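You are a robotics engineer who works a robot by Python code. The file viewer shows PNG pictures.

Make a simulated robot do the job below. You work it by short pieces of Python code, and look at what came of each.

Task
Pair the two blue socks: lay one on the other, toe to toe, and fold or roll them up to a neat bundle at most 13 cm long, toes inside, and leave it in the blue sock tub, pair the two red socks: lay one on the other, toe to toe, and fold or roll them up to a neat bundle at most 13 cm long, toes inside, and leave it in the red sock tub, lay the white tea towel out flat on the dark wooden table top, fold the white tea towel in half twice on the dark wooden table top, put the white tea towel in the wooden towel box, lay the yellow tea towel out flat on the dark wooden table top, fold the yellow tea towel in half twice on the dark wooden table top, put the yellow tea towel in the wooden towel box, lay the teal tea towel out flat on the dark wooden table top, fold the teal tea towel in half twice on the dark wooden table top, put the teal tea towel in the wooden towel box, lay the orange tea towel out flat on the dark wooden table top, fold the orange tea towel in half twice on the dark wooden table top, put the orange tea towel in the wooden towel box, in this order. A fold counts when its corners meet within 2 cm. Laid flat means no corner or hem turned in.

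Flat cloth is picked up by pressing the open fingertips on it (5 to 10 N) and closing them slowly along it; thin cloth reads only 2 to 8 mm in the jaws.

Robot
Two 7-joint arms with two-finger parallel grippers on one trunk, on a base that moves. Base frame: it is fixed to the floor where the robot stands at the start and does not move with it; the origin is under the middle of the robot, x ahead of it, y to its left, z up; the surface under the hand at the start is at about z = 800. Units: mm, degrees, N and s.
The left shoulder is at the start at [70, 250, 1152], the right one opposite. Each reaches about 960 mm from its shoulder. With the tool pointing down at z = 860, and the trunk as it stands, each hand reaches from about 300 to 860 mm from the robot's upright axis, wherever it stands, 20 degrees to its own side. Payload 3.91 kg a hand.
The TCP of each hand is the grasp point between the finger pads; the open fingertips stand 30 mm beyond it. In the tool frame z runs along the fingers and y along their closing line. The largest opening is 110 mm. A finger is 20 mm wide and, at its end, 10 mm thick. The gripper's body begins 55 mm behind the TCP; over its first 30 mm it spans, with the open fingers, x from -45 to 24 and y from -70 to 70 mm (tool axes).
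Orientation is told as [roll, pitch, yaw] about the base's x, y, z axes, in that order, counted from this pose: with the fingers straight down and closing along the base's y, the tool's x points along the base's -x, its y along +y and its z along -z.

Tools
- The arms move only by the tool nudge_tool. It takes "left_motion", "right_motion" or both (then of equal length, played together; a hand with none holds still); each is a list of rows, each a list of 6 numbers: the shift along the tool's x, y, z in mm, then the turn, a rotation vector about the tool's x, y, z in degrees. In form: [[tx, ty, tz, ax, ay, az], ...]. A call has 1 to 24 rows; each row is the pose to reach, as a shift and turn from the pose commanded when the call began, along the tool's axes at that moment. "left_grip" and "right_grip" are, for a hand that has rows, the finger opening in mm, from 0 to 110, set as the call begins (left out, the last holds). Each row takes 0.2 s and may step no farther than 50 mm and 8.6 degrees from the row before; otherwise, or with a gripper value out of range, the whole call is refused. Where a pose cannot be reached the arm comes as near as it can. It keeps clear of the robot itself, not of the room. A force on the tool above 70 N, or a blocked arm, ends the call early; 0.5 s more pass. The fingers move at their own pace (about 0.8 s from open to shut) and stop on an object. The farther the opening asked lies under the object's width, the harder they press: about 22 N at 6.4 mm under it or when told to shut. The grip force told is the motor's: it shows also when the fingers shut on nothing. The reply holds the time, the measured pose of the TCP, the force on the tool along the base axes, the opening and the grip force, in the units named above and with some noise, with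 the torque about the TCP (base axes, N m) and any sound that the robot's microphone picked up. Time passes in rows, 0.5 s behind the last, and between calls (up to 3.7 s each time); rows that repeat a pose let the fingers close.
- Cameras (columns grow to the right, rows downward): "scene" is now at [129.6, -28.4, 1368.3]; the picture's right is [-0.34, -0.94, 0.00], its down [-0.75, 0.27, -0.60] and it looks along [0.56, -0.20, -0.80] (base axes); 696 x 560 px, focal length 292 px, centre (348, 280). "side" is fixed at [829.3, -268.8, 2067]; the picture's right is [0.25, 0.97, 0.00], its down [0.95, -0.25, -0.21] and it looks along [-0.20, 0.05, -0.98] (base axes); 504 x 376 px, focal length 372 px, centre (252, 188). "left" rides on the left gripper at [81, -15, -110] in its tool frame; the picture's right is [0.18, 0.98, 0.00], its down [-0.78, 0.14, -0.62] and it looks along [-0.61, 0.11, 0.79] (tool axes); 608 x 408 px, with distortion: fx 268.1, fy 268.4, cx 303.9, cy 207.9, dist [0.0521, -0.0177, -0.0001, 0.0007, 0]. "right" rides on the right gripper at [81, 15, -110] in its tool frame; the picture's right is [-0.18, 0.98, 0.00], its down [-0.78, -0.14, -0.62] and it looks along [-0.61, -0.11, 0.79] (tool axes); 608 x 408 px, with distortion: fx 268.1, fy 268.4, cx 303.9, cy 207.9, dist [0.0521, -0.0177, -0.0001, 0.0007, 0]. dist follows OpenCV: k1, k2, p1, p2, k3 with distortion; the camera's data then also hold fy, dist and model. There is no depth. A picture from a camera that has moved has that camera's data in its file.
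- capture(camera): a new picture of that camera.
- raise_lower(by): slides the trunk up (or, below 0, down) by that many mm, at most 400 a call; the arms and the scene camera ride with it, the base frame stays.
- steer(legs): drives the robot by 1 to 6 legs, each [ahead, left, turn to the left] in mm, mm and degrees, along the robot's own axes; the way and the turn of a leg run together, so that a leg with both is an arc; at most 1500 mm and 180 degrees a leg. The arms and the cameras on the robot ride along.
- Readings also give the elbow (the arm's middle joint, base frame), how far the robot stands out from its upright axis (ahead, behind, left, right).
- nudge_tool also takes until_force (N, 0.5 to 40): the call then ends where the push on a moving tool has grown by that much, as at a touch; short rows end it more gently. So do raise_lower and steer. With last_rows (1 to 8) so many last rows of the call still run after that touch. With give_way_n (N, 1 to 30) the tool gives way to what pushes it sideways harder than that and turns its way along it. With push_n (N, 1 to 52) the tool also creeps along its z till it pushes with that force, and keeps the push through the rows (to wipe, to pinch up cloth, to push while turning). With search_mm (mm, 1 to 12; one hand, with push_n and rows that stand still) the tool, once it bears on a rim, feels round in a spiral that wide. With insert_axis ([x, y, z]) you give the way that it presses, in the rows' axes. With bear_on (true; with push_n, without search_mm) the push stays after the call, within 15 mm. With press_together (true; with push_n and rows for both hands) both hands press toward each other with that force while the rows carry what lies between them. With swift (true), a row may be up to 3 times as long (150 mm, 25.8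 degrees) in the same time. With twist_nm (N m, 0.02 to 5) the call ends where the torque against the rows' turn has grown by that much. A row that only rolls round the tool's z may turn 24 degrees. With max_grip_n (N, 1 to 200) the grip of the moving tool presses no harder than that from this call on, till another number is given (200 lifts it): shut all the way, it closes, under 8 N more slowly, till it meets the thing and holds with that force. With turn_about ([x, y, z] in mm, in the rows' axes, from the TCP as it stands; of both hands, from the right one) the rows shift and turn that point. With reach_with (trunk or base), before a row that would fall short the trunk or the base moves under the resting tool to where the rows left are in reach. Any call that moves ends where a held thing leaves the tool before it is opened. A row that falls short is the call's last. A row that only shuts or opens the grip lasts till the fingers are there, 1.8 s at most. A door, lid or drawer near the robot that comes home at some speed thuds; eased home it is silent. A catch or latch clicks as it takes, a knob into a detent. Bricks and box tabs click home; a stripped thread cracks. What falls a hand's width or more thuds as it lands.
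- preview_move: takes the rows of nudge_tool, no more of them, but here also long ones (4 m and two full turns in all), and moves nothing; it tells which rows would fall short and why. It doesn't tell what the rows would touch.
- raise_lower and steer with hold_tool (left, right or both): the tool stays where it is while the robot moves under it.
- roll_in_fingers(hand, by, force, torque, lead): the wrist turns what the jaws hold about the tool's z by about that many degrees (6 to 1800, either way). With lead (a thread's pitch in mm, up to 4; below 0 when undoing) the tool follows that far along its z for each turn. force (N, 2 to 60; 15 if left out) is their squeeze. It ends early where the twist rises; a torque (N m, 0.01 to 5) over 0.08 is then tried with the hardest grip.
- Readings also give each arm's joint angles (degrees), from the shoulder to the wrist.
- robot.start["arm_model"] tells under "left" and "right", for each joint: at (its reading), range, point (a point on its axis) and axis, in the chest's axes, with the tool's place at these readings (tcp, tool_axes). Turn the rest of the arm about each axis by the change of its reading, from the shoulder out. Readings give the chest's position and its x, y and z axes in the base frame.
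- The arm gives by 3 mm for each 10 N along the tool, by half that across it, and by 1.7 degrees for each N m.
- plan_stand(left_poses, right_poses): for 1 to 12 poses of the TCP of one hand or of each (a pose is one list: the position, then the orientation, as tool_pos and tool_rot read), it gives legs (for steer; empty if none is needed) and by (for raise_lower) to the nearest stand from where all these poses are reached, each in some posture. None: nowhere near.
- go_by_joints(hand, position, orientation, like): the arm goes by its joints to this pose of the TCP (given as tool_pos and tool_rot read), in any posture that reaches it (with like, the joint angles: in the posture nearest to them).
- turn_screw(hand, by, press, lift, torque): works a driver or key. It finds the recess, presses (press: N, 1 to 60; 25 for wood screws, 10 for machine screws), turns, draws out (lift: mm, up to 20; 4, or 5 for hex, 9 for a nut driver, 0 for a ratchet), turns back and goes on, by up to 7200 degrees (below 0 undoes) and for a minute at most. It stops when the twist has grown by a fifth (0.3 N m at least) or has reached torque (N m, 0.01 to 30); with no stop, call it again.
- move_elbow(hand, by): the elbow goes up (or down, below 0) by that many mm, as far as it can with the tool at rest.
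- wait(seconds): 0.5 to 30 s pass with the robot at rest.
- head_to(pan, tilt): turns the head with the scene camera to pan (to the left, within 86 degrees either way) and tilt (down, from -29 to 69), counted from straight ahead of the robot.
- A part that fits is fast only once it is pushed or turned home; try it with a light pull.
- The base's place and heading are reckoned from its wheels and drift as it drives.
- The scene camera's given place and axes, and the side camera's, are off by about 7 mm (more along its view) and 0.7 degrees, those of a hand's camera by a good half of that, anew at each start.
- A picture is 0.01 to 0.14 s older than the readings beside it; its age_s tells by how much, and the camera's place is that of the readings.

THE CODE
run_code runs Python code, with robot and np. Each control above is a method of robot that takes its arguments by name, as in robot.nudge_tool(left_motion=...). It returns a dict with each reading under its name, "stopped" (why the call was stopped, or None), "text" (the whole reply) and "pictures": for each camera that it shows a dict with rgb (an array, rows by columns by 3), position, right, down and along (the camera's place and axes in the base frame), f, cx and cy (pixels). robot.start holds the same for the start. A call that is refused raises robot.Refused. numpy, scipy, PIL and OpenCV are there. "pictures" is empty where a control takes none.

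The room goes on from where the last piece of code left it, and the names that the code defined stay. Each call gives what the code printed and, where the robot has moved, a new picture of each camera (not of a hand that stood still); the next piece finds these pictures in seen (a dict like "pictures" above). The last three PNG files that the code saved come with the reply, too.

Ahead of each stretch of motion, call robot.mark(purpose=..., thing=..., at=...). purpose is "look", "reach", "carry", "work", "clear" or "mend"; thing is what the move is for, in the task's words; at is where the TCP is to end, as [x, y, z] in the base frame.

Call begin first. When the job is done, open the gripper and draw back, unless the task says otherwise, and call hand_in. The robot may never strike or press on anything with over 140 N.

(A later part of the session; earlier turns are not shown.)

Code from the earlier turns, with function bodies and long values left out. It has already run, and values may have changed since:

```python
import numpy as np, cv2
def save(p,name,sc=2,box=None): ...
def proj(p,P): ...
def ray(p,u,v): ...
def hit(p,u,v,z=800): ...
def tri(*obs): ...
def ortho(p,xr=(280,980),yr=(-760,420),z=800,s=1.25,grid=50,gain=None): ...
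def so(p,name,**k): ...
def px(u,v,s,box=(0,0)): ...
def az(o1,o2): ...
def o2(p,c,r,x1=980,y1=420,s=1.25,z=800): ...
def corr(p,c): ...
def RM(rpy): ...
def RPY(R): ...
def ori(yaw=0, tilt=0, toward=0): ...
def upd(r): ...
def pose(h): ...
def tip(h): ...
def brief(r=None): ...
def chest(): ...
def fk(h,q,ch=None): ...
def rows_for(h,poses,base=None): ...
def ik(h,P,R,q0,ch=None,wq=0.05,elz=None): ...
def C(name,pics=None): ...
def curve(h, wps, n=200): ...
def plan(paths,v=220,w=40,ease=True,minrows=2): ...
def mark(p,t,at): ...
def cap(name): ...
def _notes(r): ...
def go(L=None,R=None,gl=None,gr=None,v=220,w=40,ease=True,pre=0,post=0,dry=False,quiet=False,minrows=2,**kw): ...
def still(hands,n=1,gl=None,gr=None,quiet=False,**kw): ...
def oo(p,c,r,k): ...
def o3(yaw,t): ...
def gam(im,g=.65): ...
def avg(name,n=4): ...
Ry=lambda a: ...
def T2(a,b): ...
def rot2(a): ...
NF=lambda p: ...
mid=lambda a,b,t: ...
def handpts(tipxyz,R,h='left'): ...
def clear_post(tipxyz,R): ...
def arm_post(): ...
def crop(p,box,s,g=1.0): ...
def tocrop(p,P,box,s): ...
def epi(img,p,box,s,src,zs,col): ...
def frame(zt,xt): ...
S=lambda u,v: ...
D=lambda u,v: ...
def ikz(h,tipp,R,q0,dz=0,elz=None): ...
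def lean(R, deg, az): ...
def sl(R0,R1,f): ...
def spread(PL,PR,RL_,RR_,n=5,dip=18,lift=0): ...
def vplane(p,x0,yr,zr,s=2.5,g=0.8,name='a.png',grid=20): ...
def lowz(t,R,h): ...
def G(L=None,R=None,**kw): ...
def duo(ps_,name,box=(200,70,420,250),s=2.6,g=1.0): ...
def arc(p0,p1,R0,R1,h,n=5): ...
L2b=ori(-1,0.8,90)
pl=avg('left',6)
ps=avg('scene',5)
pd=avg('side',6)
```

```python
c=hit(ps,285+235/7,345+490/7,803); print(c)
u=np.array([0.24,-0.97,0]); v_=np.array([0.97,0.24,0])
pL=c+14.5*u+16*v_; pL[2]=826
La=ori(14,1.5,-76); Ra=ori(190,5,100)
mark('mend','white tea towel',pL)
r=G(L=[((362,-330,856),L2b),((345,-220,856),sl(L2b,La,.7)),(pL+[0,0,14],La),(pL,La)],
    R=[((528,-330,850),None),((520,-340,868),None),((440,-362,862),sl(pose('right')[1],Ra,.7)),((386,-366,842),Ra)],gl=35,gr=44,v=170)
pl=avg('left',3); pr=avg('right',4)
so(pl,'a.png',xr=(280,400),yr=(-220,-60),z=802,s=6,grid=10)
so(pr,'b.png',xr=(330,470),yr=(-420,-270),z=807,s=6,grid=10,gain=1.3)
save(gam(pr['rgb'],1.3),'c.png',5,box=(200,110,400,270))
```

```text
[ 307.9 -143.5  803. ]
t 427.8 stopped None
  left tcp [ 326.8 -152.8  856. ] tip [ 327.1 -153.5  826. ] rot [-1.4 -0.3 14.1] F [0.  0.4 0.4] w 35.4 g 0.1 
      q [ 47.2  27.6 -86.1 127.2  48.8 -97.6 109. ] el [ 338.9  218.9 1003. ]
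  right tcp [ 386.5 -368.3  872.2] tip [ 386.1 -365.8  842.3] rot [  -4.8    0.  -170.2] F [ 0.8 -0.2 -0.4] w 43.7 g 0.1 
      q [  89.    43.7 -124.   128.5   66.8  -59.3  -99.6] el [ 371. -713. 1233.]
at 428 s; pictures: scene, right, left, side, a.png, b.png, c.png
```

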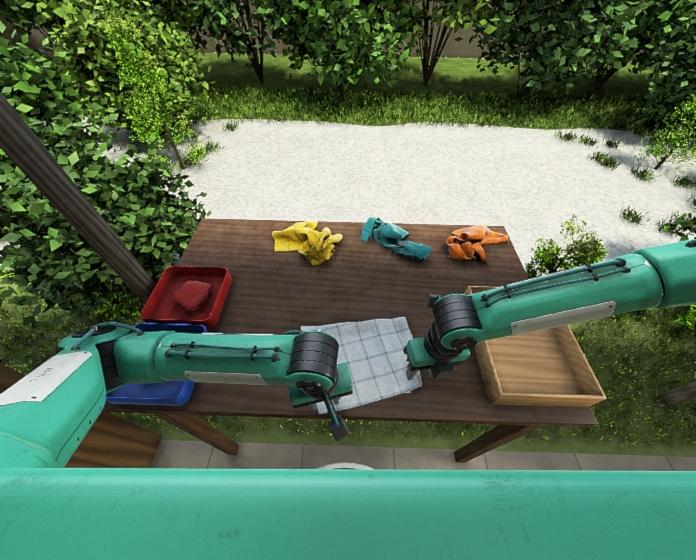

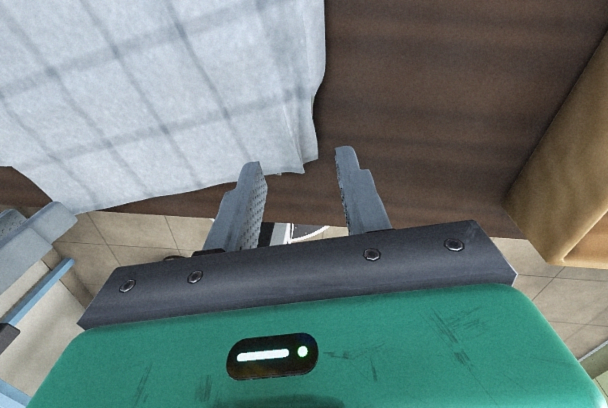

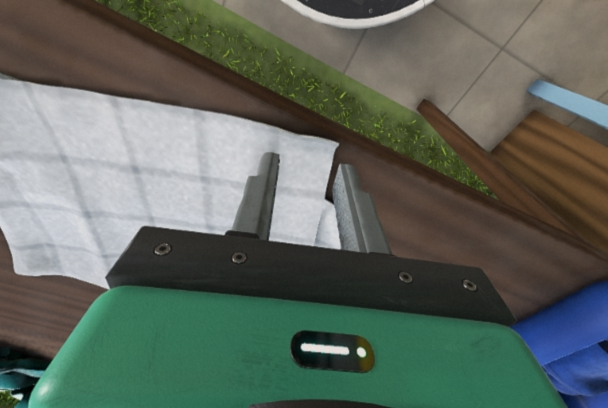

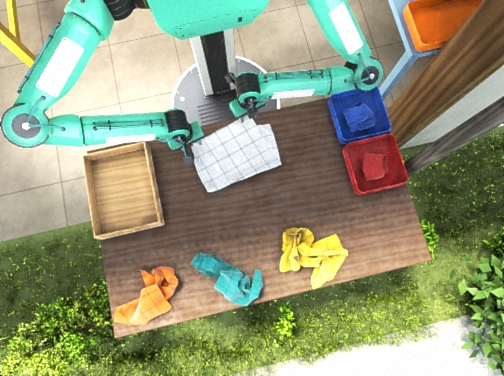

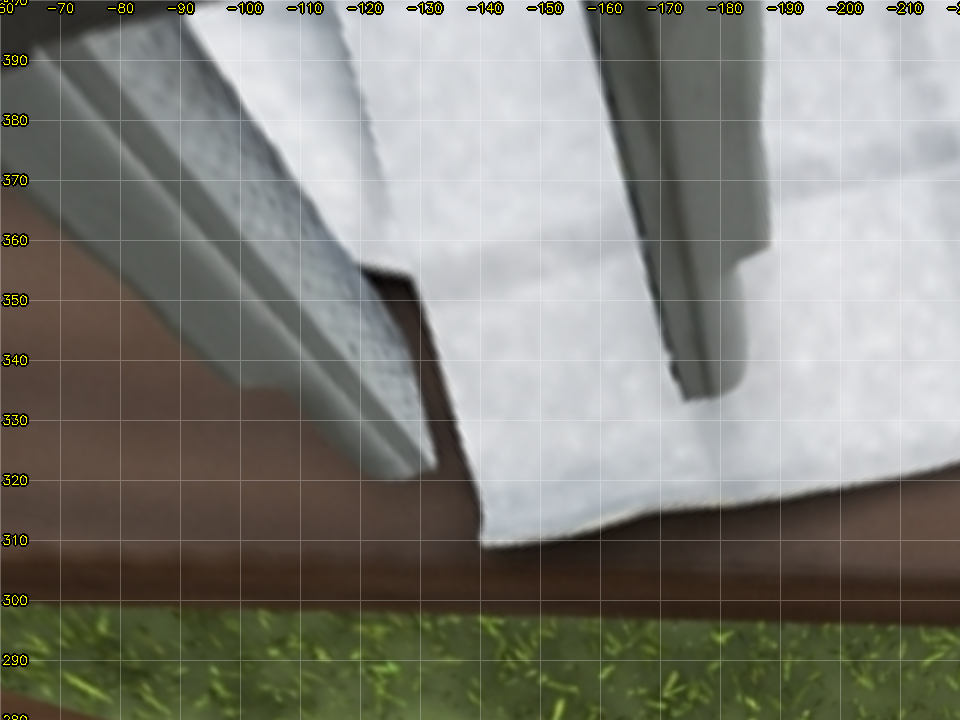

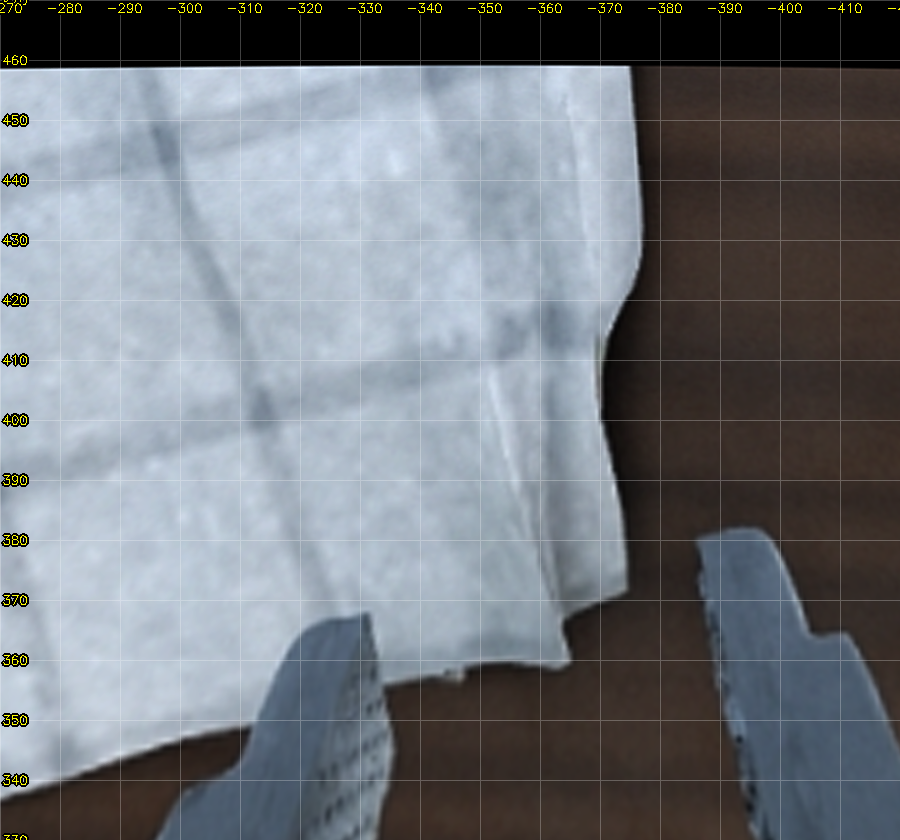

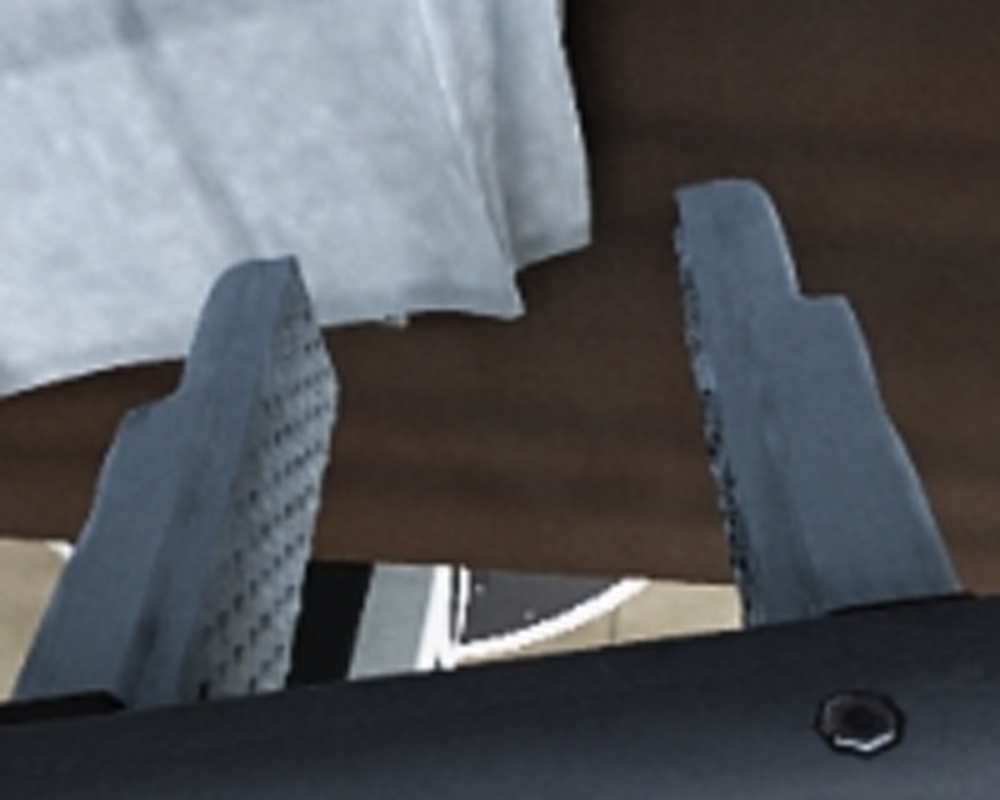

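```python
mark('mend','white tea towel',(329,-150,800))
r=G(L=[((329,-150,812),La),((329,-150,801.5),La)],R=[((380,-352,824),Ra),((379,-342,811),Ra)],v=50,quiet=True)
r=still(['left','right'],4,push_n=5)
r=still(['left'],5,gl=0,push_n=6)
pl=avg('left',3); pr=avg('right',3)
duo([pl,pr],'a.png')
```

```text
t 430.4 stopped None
  left tcp [ 328.8 -149.3  829. ] tip [ 328.9 -150.2  799. ] rot [-1.6  0.3 14.1] F [0.6 1.6 5.4] w 35.1 g 0.0 
      q [ 45.3  28.7 -87.2 124.5  46.6 -94.1 106.6] el [328.1 226.  996.9]
  right tcp [ 378.8 -343.8  837.6] tip [ 378.3 -341.2  807.7] rot [  -5.1    0.  -169.8] F [-0.1  0.1  6.6] w 43.7 g 0.0 
      q [  83.7   38.9 -123.9  125.4   62.   -58.2  -95.6] el [ 389.  -687.1 1202.8]
t 432.1 stopped None
  left tcp [ 328.8 -150.   829.2] tip [ 328.9 -151.   799.2] rot [-1.8  0.3 14.1] F [ 0.3 -0.5  7.9] w 2.6 g 22.0 
      q [ 45.3  28.7 -87.1 124.6  46.6 -94.  106.6] el [326.9 226.1 996.1]
  right tcp [ 378.8 -343.8  837.6] tip [ 378.3 -341.2  807.7] rot [  -5.1    0.  -169.8] F [-0.3 -0.2  5.7] w 43.7 g 0.0 
      q [  83.7   38.8 -123.9  125.4   62.   -58.3  -95.6] el [ 389.  -687.1 1202.8]
at 432 s; pictures: scene, right, left, side, a.png
```

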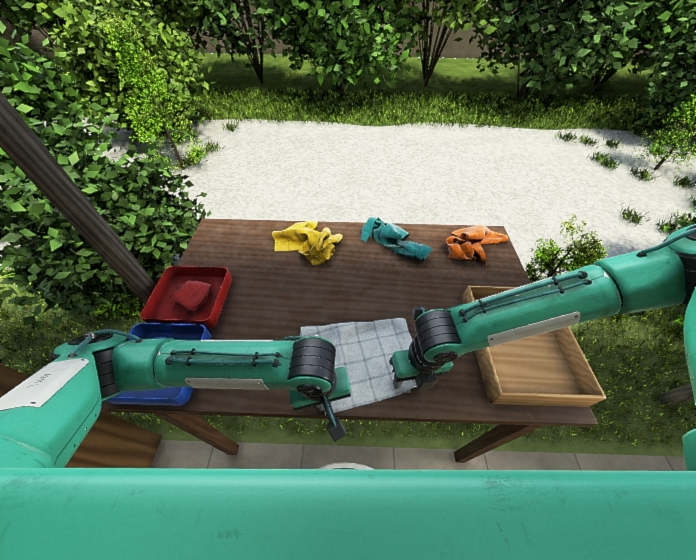

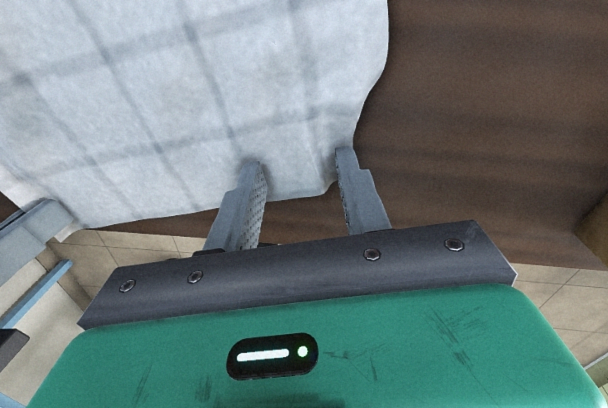

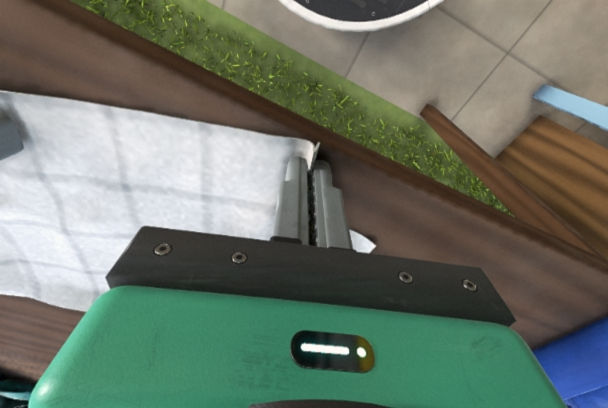

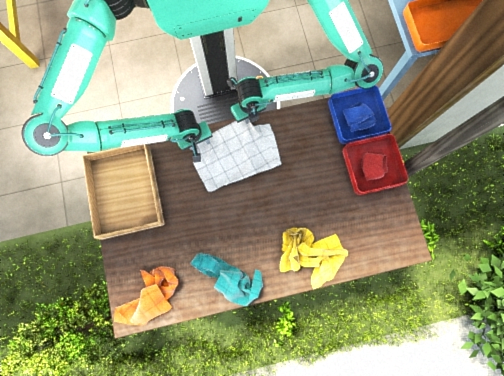

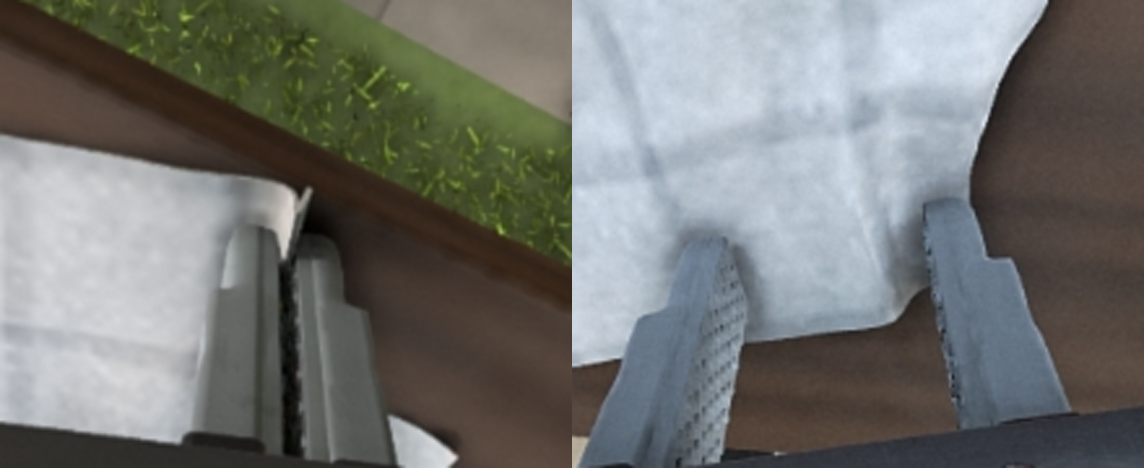

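```python
tr=tip('right')
r=go(R=[(tr+15*u,None)],v=30,push_n=4)
pr=avg('right',3); ps=avg('scene',3)
so(pr,'b.png',xr=(330,470),yr=(-420,-270),z=807,s=6,grid=10,gain=1.3)
so(ps,'a.png',xr=(280,600),yr=(-420,-40),z=802,s=2.6,grid=20)
```

```text
t 433.3 stopped None
  left tcp [ 328.9 -150.   829.2] tip [ 329.  -151.   799.2] rot [-1.8  0.3 14.1] F [ 0.3 -1.1  7. ] w 2.6 g 22.0 
      q [ 45.3  28.8 -87.1 124.6  46.6 -94.  106.6] el [326.9 226.1 996.1]
  right tcp [ 382.3 -357.5  837.5] tip [ 381.8 -354.7  807.6] rot [  -5.4    0.  -169.7] F [-0.5  2.   3.6] w 43.2 g 0.0 
      q [  84.3   41.1 -124.5  125.4   62.5  -57.3  -98. ] el [ 379.8 -699.1 1206.9]
at 433 s; pictures: scene, right, side, b.png, a.png
```

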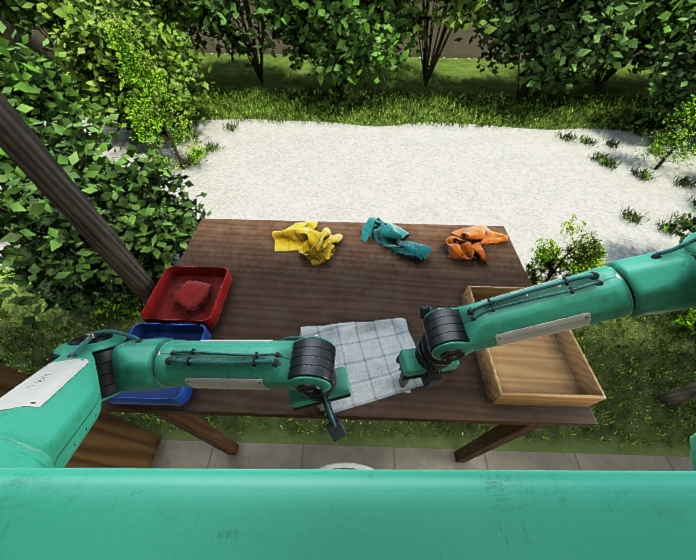

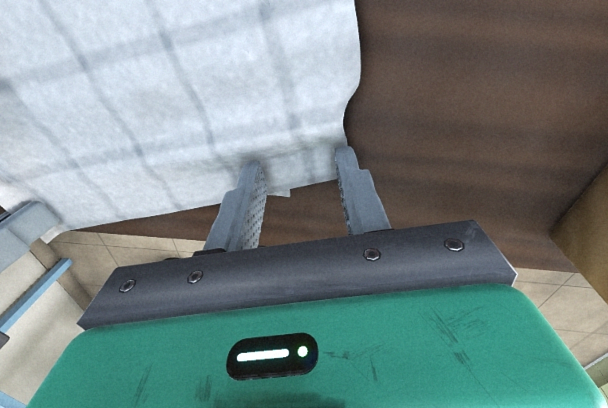

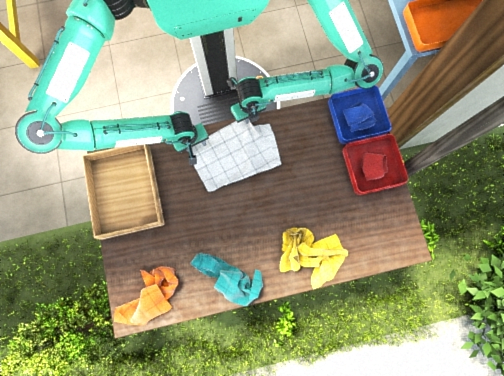

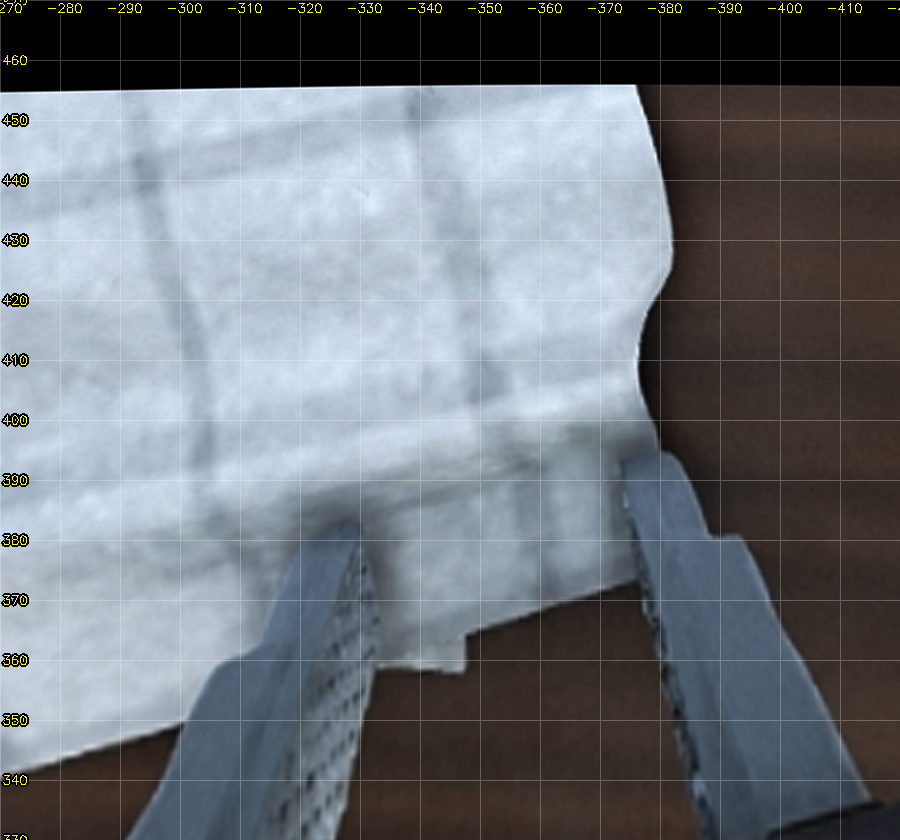

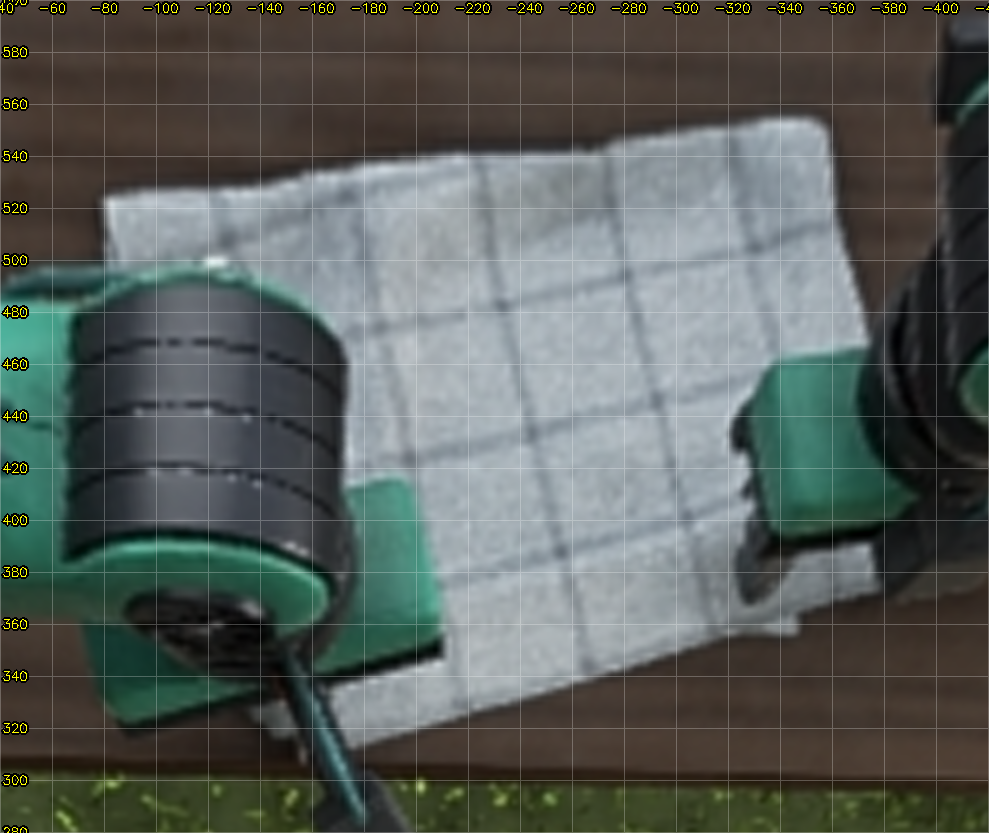

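```python
Rb=ori(194,1.5,104)
tr=tip('right')
mark('mend','white tea towel',(386,-370,806))
r=G(R=[(tr+[0,0,9],None),((386,-370,816),Rb)],v=50,quiet=True)
r=still(['right'],1,gr=35,quiet=True)
pr=avg('right',3)
so(pr,'b.png',xr=(330,470),yr=(-420,-270),z=807,s=6,grid=10,gain=1.3)
brief()
```

```text
t 435.1 stopped None
  left tcp [ 328.9 -150.   829.2] tip [ 328.9 -151.   799.2] rot [-1.8  0.4 14.1] F [-0.1 -0.6  6.9] w 2.6 g 22.0 
      q [ 45.3  28.8 -87.1 124.6  46.6 -94.  106.6] el [326.9 226.1 996.1]
  right tcp [ 386.3 -371.8  844.5] tip [ 386.1 -371.1  814.5] rot [  -1.4   -0.1 -166.1] F [-0.1 -0.1 -0.2] w 34.8 g 0.0 
      q [  86.6   40.8 -125.9  125.9   63.5  -60.4 -101.4] el [ 382.  -698.1 1219.1]
at 435 s; pictures: scene, right, side, b.png
```

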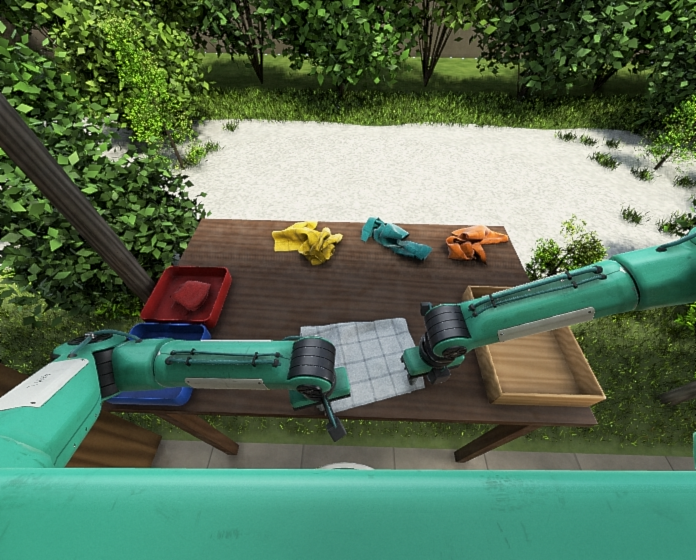

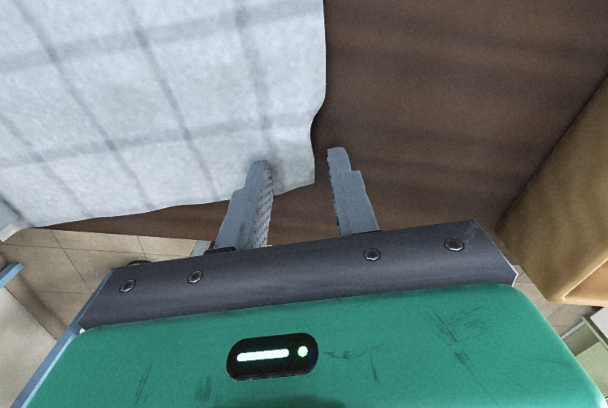

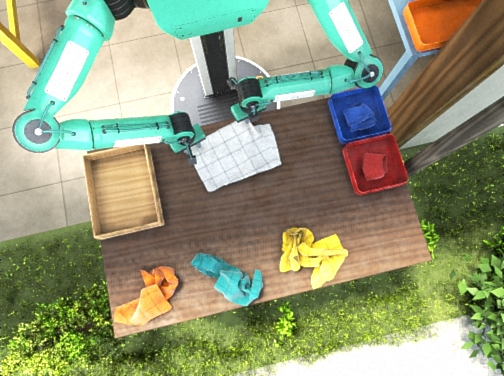

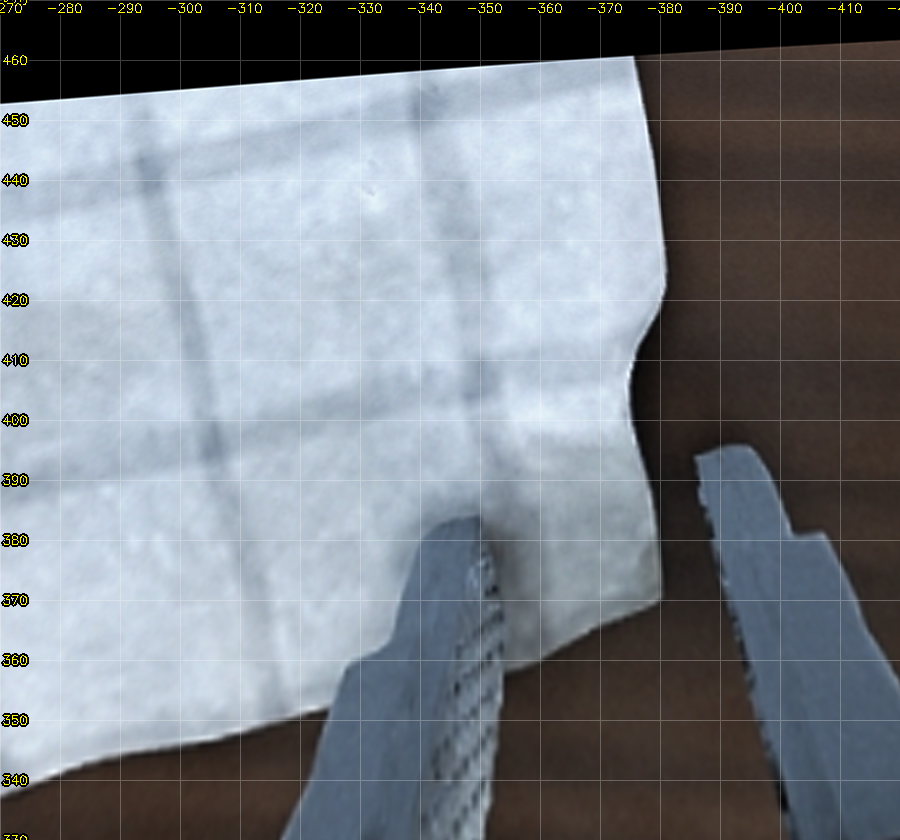

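```python
tl=tip('left')
r=G(R=[((384,-368,808.5),Rb)],L=[(tl+8*u+[0,0,14],None)],v=40,quiet=True)
r=still(['right'],3,push_n=6,quiet=True)
r=still(['right'],5,gr=0,push_n=6)
pl=avg('left',2); pr=avg('right',3); ps=avg('scene',3)
duo([pl,pr],'b.png')
so(ps,'a.png',xr=(280,600),yr=(-420,-40),z=802,s=2.6,grid=20)
```

```text
t 438.9 stopped None
  left tcp [ 331.1 -157.   840.9] tip [ 331.1 -157.9  810.9] rot [-1.7  0.4 14.1] F [ 0.2 -0.4  0.2] w 2.6 g 21.7 
      q [ 46.   27.4 -86.2 124.8  47.9 -95.8 107.3] el [333.9 218.  997. ]
  right tcp [ 384.7 -367.1  835.2] tip [ 384.6 -366.3  805.2] rot [  -1.5    0.1 -166. ] F [-1.   2.3  5. ] w 2.6 g 21.9 
      q [  85.2   40.  -125.9  125.2   62.   -60.1 -100.4] el [ 384.8 -693.  1211. ]
at 439 s; pictures: scene, right, left, side, b.png, a.png
```

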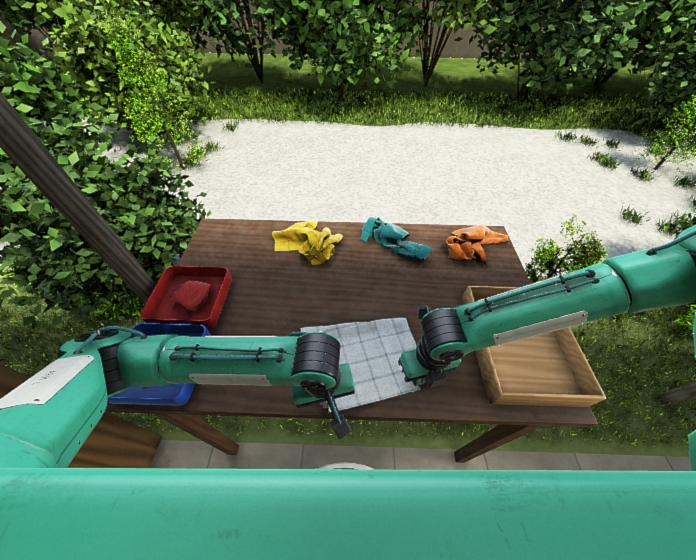

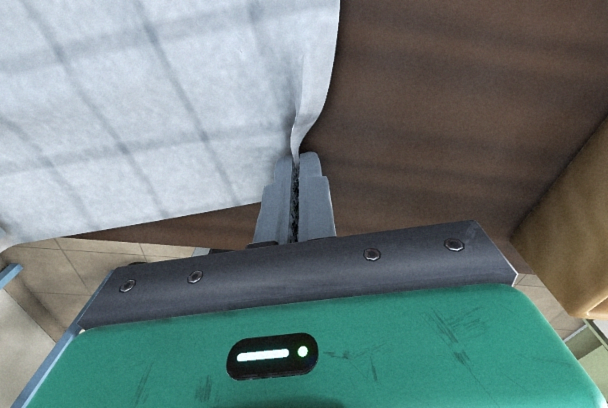

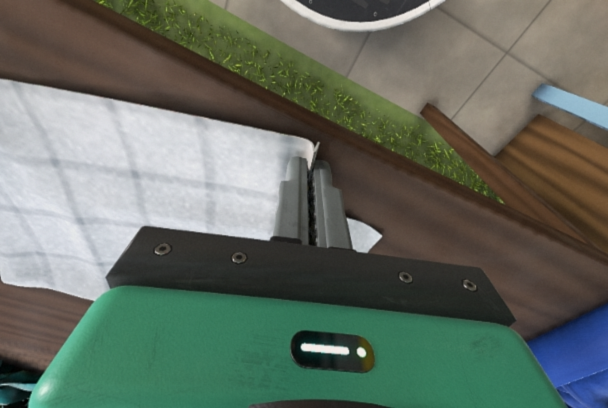

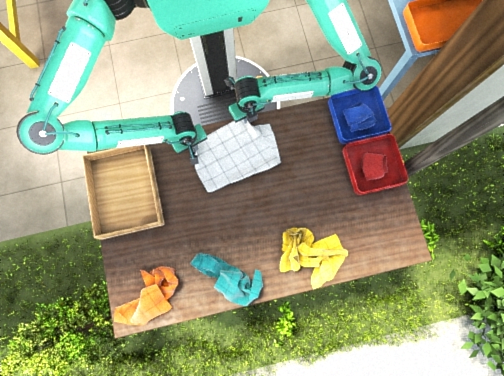

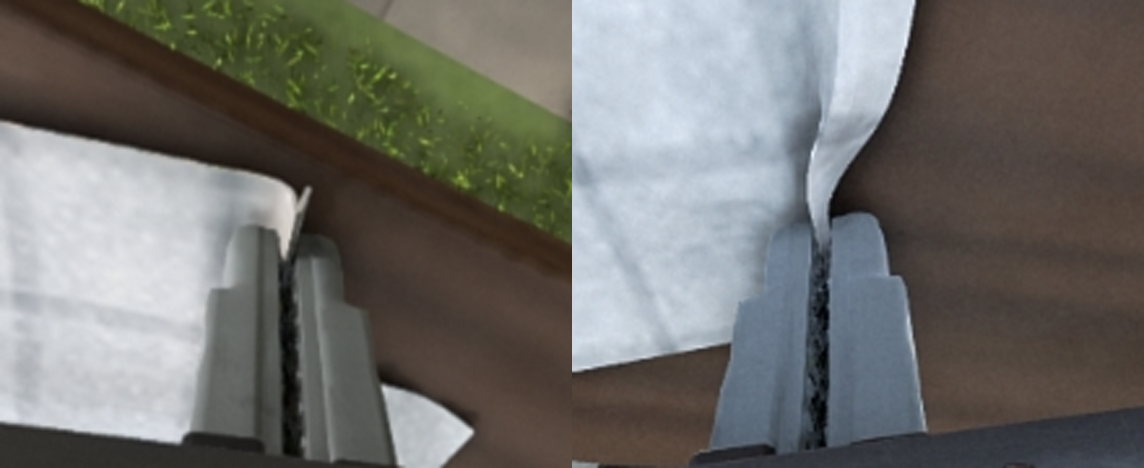

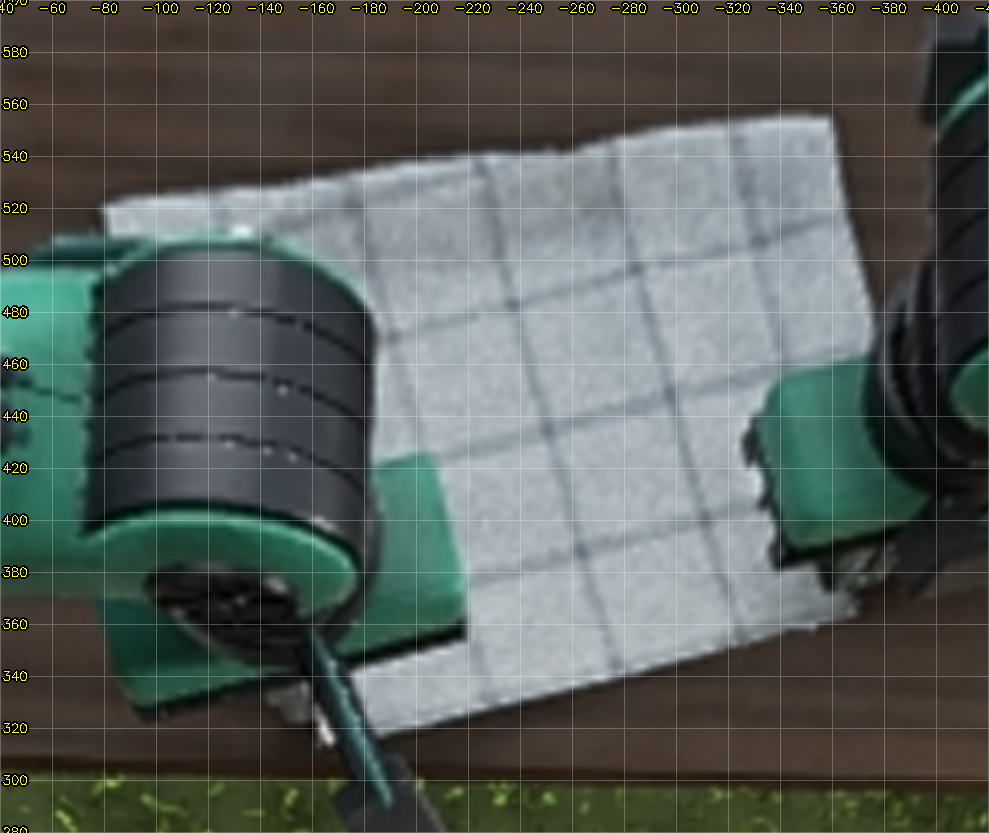

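```python
L0=ori(0,0,0); R0=ori(180,0,0)
tl,tr=tip('left'),tip('right')
mark('mend','white tea towel',(377,-108,812))
WL=[(tl+[10,5,45],La),((410,-128,925),sl(La,L0,.5)),((485,-108,952),L0),((440,-108,905),L0),((398,-108,850),L0),((379,-108,816),L0)]
WR=[(tr+[6,4,50],Rb),((438,-339,930),sl(Rb,R0,.5)),((485,-320,957),R0),((438,-320,910),R0),((395,-320,855),R0),((376,-320,821),R0)]
r=G(L=WL,R=WR,v=170)
pl=avg('left',3); pr=avg('right',3); ps=avg('scene',3); pd=avg('side',4)
so(pl,'a.png',xr=(320,440),yr=(-300,-50),z=802,s=4,grid=10,gain=1.3)
so(pd,'c.png',xr=(300,600),yr=(-400,-40),z=802,s=2.6,grid=20,gain=1.5)
so(ps,'b.png',xr=(300,600),yr=(-400,-40),z=802,s=2.6,grid=20)
```

```text
Traceback (most recent call last):
  File "code153", line 6, in <module>
    r=G(L=WL,R=WR,v=170)
  File "code121", line 6, in G
    if 'every row' not in r['text']: raise RuntimeError(r['text'][:700])
                                     ^^^^^^^^^^^^^^^^^^^^^^^^^^^^^^^^^^^
RuntimeError: left hand would fall short: row 9, 10, 11, 12, 13, 14, 15, 16, 17, 18, 19, 20, 21, 22, 23, 24 (row 9: joint 6, 7 at its end (1 is at the shoulder); short by 4.0 mm and 8.0 degrees; another posture of the arm reaches the last pose; with reach_with the robot looks for a place from which the rows are in reach)
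right hand would fall short: row 9, 10, 11, 12, 13, 14, 15, 16, 17, 18, 19, 20, 21, 22, 23, 24 (row 9: joint 3, 7 at its end (1 is at the shoulder); short by 4.0 mm and 13.0 degrees; another posture of the arm reaches the last pose; with reach_with the robot looks for a place from which the rows are in reach)
at 439 s; pictures: scene, side
```

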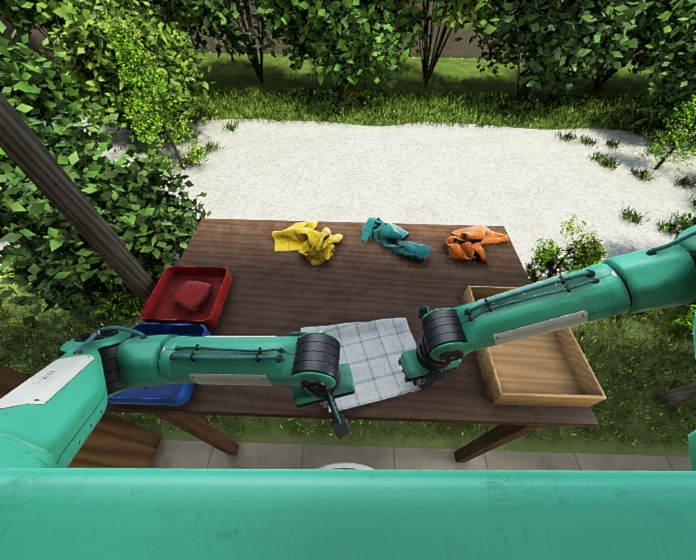

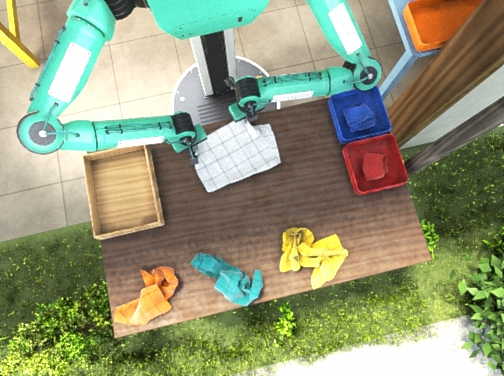

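```python
for p_,R_ in WL+WR: print(np.round(p_), RPY(R_))
```

```text
[ 341. -153.  856.] [   1.5    0.  -166. ]
[ 410 -128  925] [   0.8    0.  -173. ]
[ 485 -108  952] [   0.    0. -180.]
[ 440 -108  905] [   0.    0. -180.]
[ 398 -108  850] [   0.    0. -180.]
[ 379 -108  816] [   0.    0. -180.]
[ 391. -362.  855.] [ 1.5  0.  14. ]
[ 438 -339  930] [0.8 0.  7. ]
[ 485 -320  957] [0. 0. 0.]
[ 438 -320  910] [0. 0. 0.]
[ 395 -320  855] [0. 0. 0.]
[ 376 -320  821] [0. 0. 0.]
at 439 s; pictures: none, as the robot has not moved
```

```python
Rv=R0.copy(); R0=np.diag([-1.,1,-1])
import types
used=set()
for k_,f_ in list(globals().items()):
    if isinstance(f_,types.FunctionType) and f_.__code__.co_filename.startswith('code'):
        used|={n for n in f_.__code__.co_names if n in globals() and not isinstance(globals()[n],(types.FunctionType,types.ModuleType,type))}
print(used)
print(RPY(La),RPY(L0),RPY(Rv),RPY(pose('left')[1]),RPY(pose('right')[1]))
Lv=L0
WR=[(tr+[6,4,50],Rb),((438,-339,930),sl(Rb,Rv,.5)),((485,-320,957),Rv),((438,-320,910),Rv),((395,-320,855),Rv),((376,-320,821),Rv)]
r=G(L=WL,R=WR,v=170)
pl=avg('left',3); pr=avg('right',3); ps=avg('scene',3); pd=avg('side',4)
so(pl,'a.png',xr=(320,440),yr=(-300,-50),z=802,s=4,grid=10,gain=1.3)
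so(pd,'c.png',xr=(300,600),yr=(-400,-40),z=802,s=2.6,grid=20,gain=1.5)
so(ps,'b.png',xr=(300,600),yr=(-400,-40),z=802,s=2.6,grid=20)
```

```text
{'robot', 'pc', 'seen', 'Nt', 'Nc', 'Ft', 'ST', 'LOG', 'ang', 'T', 'Fc', 'ps', 'CAL', 'AM', 'pl', 'R0'}
[-1.5  0.  14. ] [0. 0. 0.] [  0.   0. 180.] [-1.7  0.4 14.1] [  -1.5    0.1 -166. ]
t 442.6 stopped None
  left tcp [ 378.4 -108.6  846.4] tip [ 378.6 -108.7  816.4] rot [-0.1 -0.3 -0.1] F [0.  0.4 0.2] w 2.6 g 21.2 
      q [ 52.5  34.4 -87.4 122.9  53.5 -90.8  87.4] el [ 341.8  261.  1044.1]
  right tcp [ 375.5 -321.1  848.9] tip [ 375.6 -321.3  818.9] rot [   0.3    0.1 -179.7] F [ 0.3  0.1 -0.3] w 2.6 g 22.0 
      q [  85.1   31.9 -123.6  125.4   63.2  -64.3  -79.2] el [ 416.  -646.  1210.8]
at 443 s; pictures: scene, right, left, side, a.png, c.png, b.png
```

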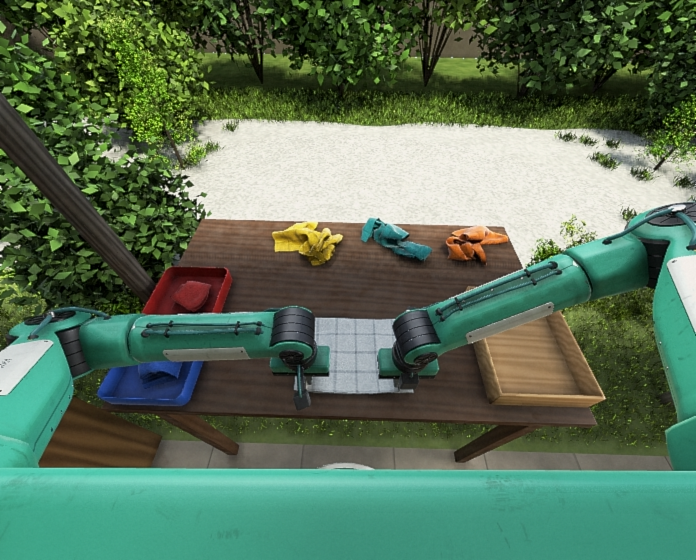

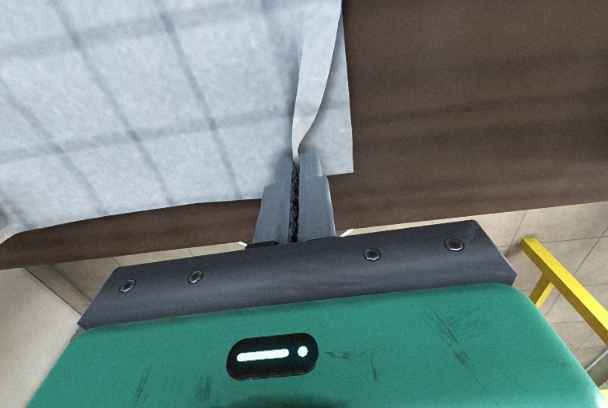

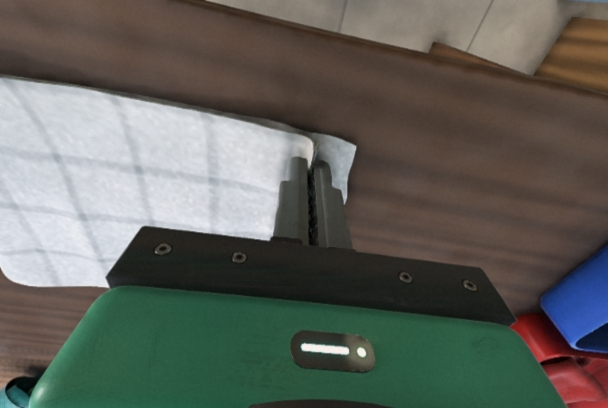

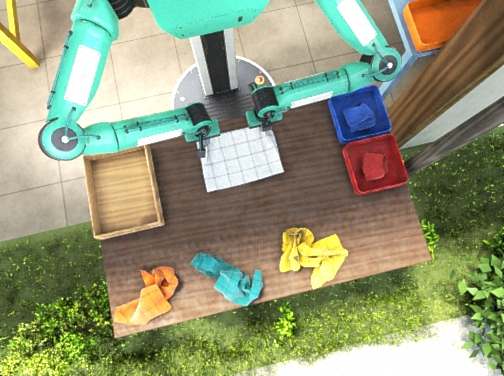

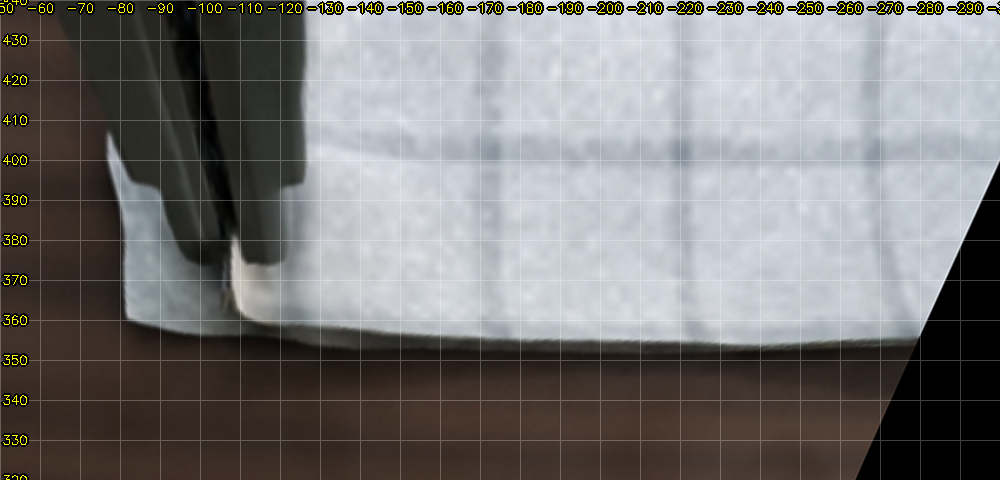

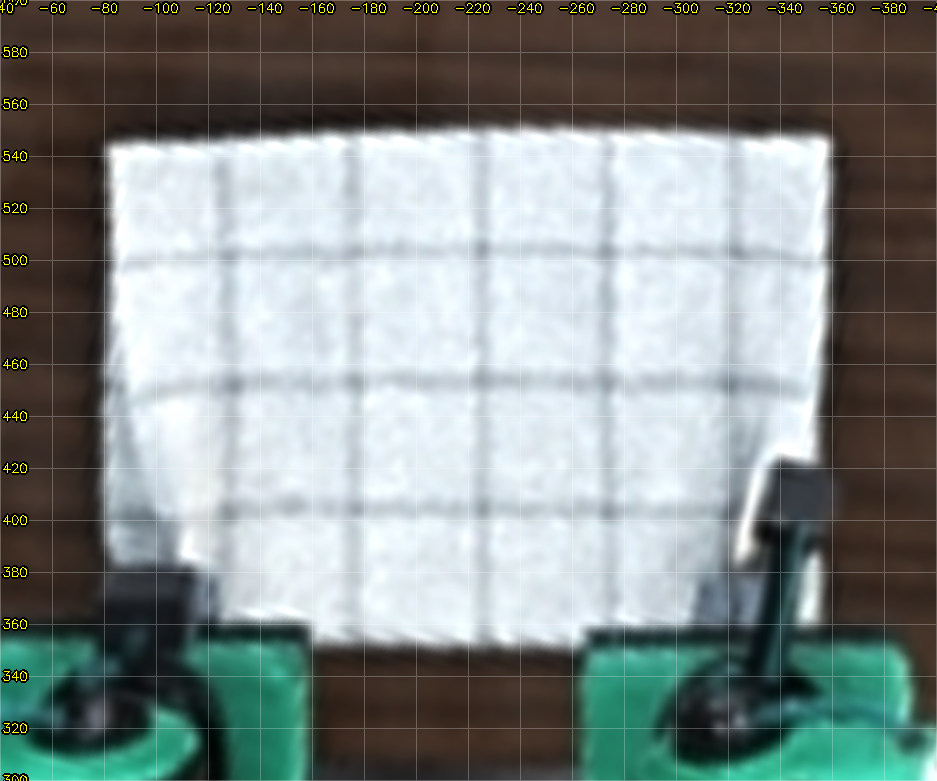

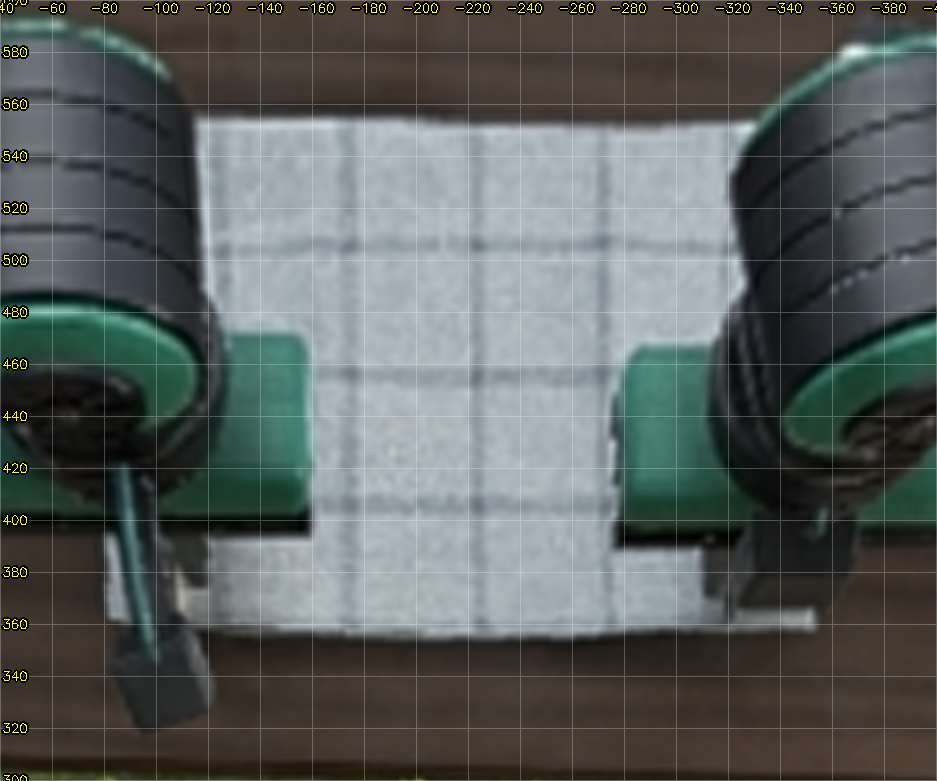

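```python
r=still(['left','right'],1,gl=36,gr=36,quiet=True)
L2=ori(0,3.5,90); R2=ori(180,3.5,90)
mark('reach','white tea towel',(372,-334,828))
r=G(L=[((379,-108,850),Lv),((375,-170,862),Lv),((372,-290,856),L2),((372,-334,832),L2)],
    R=[((378,-321,858),Rv),((470,-330,868),Rv),((526,-337,852),R2),((528,-339,838),R2)],v=170)
pl=avg('left',3); pr=avg('right',3); ps=avg('scene',3)
so(pl,'a.png',xr=(330,430),yr=(-380,-240),z=802,s=6,grid=10,gain=1.3)
so(pr,'b.png',xr=(470,580),yr=(-390,-250),z=807,s=6,grid=10,gain=1.3)
so(ps,'c.png',xr=(300,600),yr=(-400,-40),z=802,s=2.6,grid=20)
```

```text
t 446.7 stopped None
  left tcp [ 371.6 -335.9  860.6] tip [ 371.7 -333.9  830.7] rot [ 3.9 -0.1  0. ] F [0.3 0.3 0.2] w 35.6 g 0.0 
      q [ 58.5  -1.6 -92.   98.2  58.9 -97.2  99.4] el [ 411.2   20.1 1041.1]
  right tcp [ 528.2 -341.6  867.7] tip [ 528.2 -339.9  837.7] rot [  -3.3    0.  -180. ] F [-0.1 -0.1 -0.2] w 35.6 g 0.1 
      q [  88.9   34.1 -118.3  105.    81.8  -59.3 -107.2] el [ 411.2 -658.  1234. ]
at 447 s; pictures: scene, right, left, side, a.png, b.png, c.png
```

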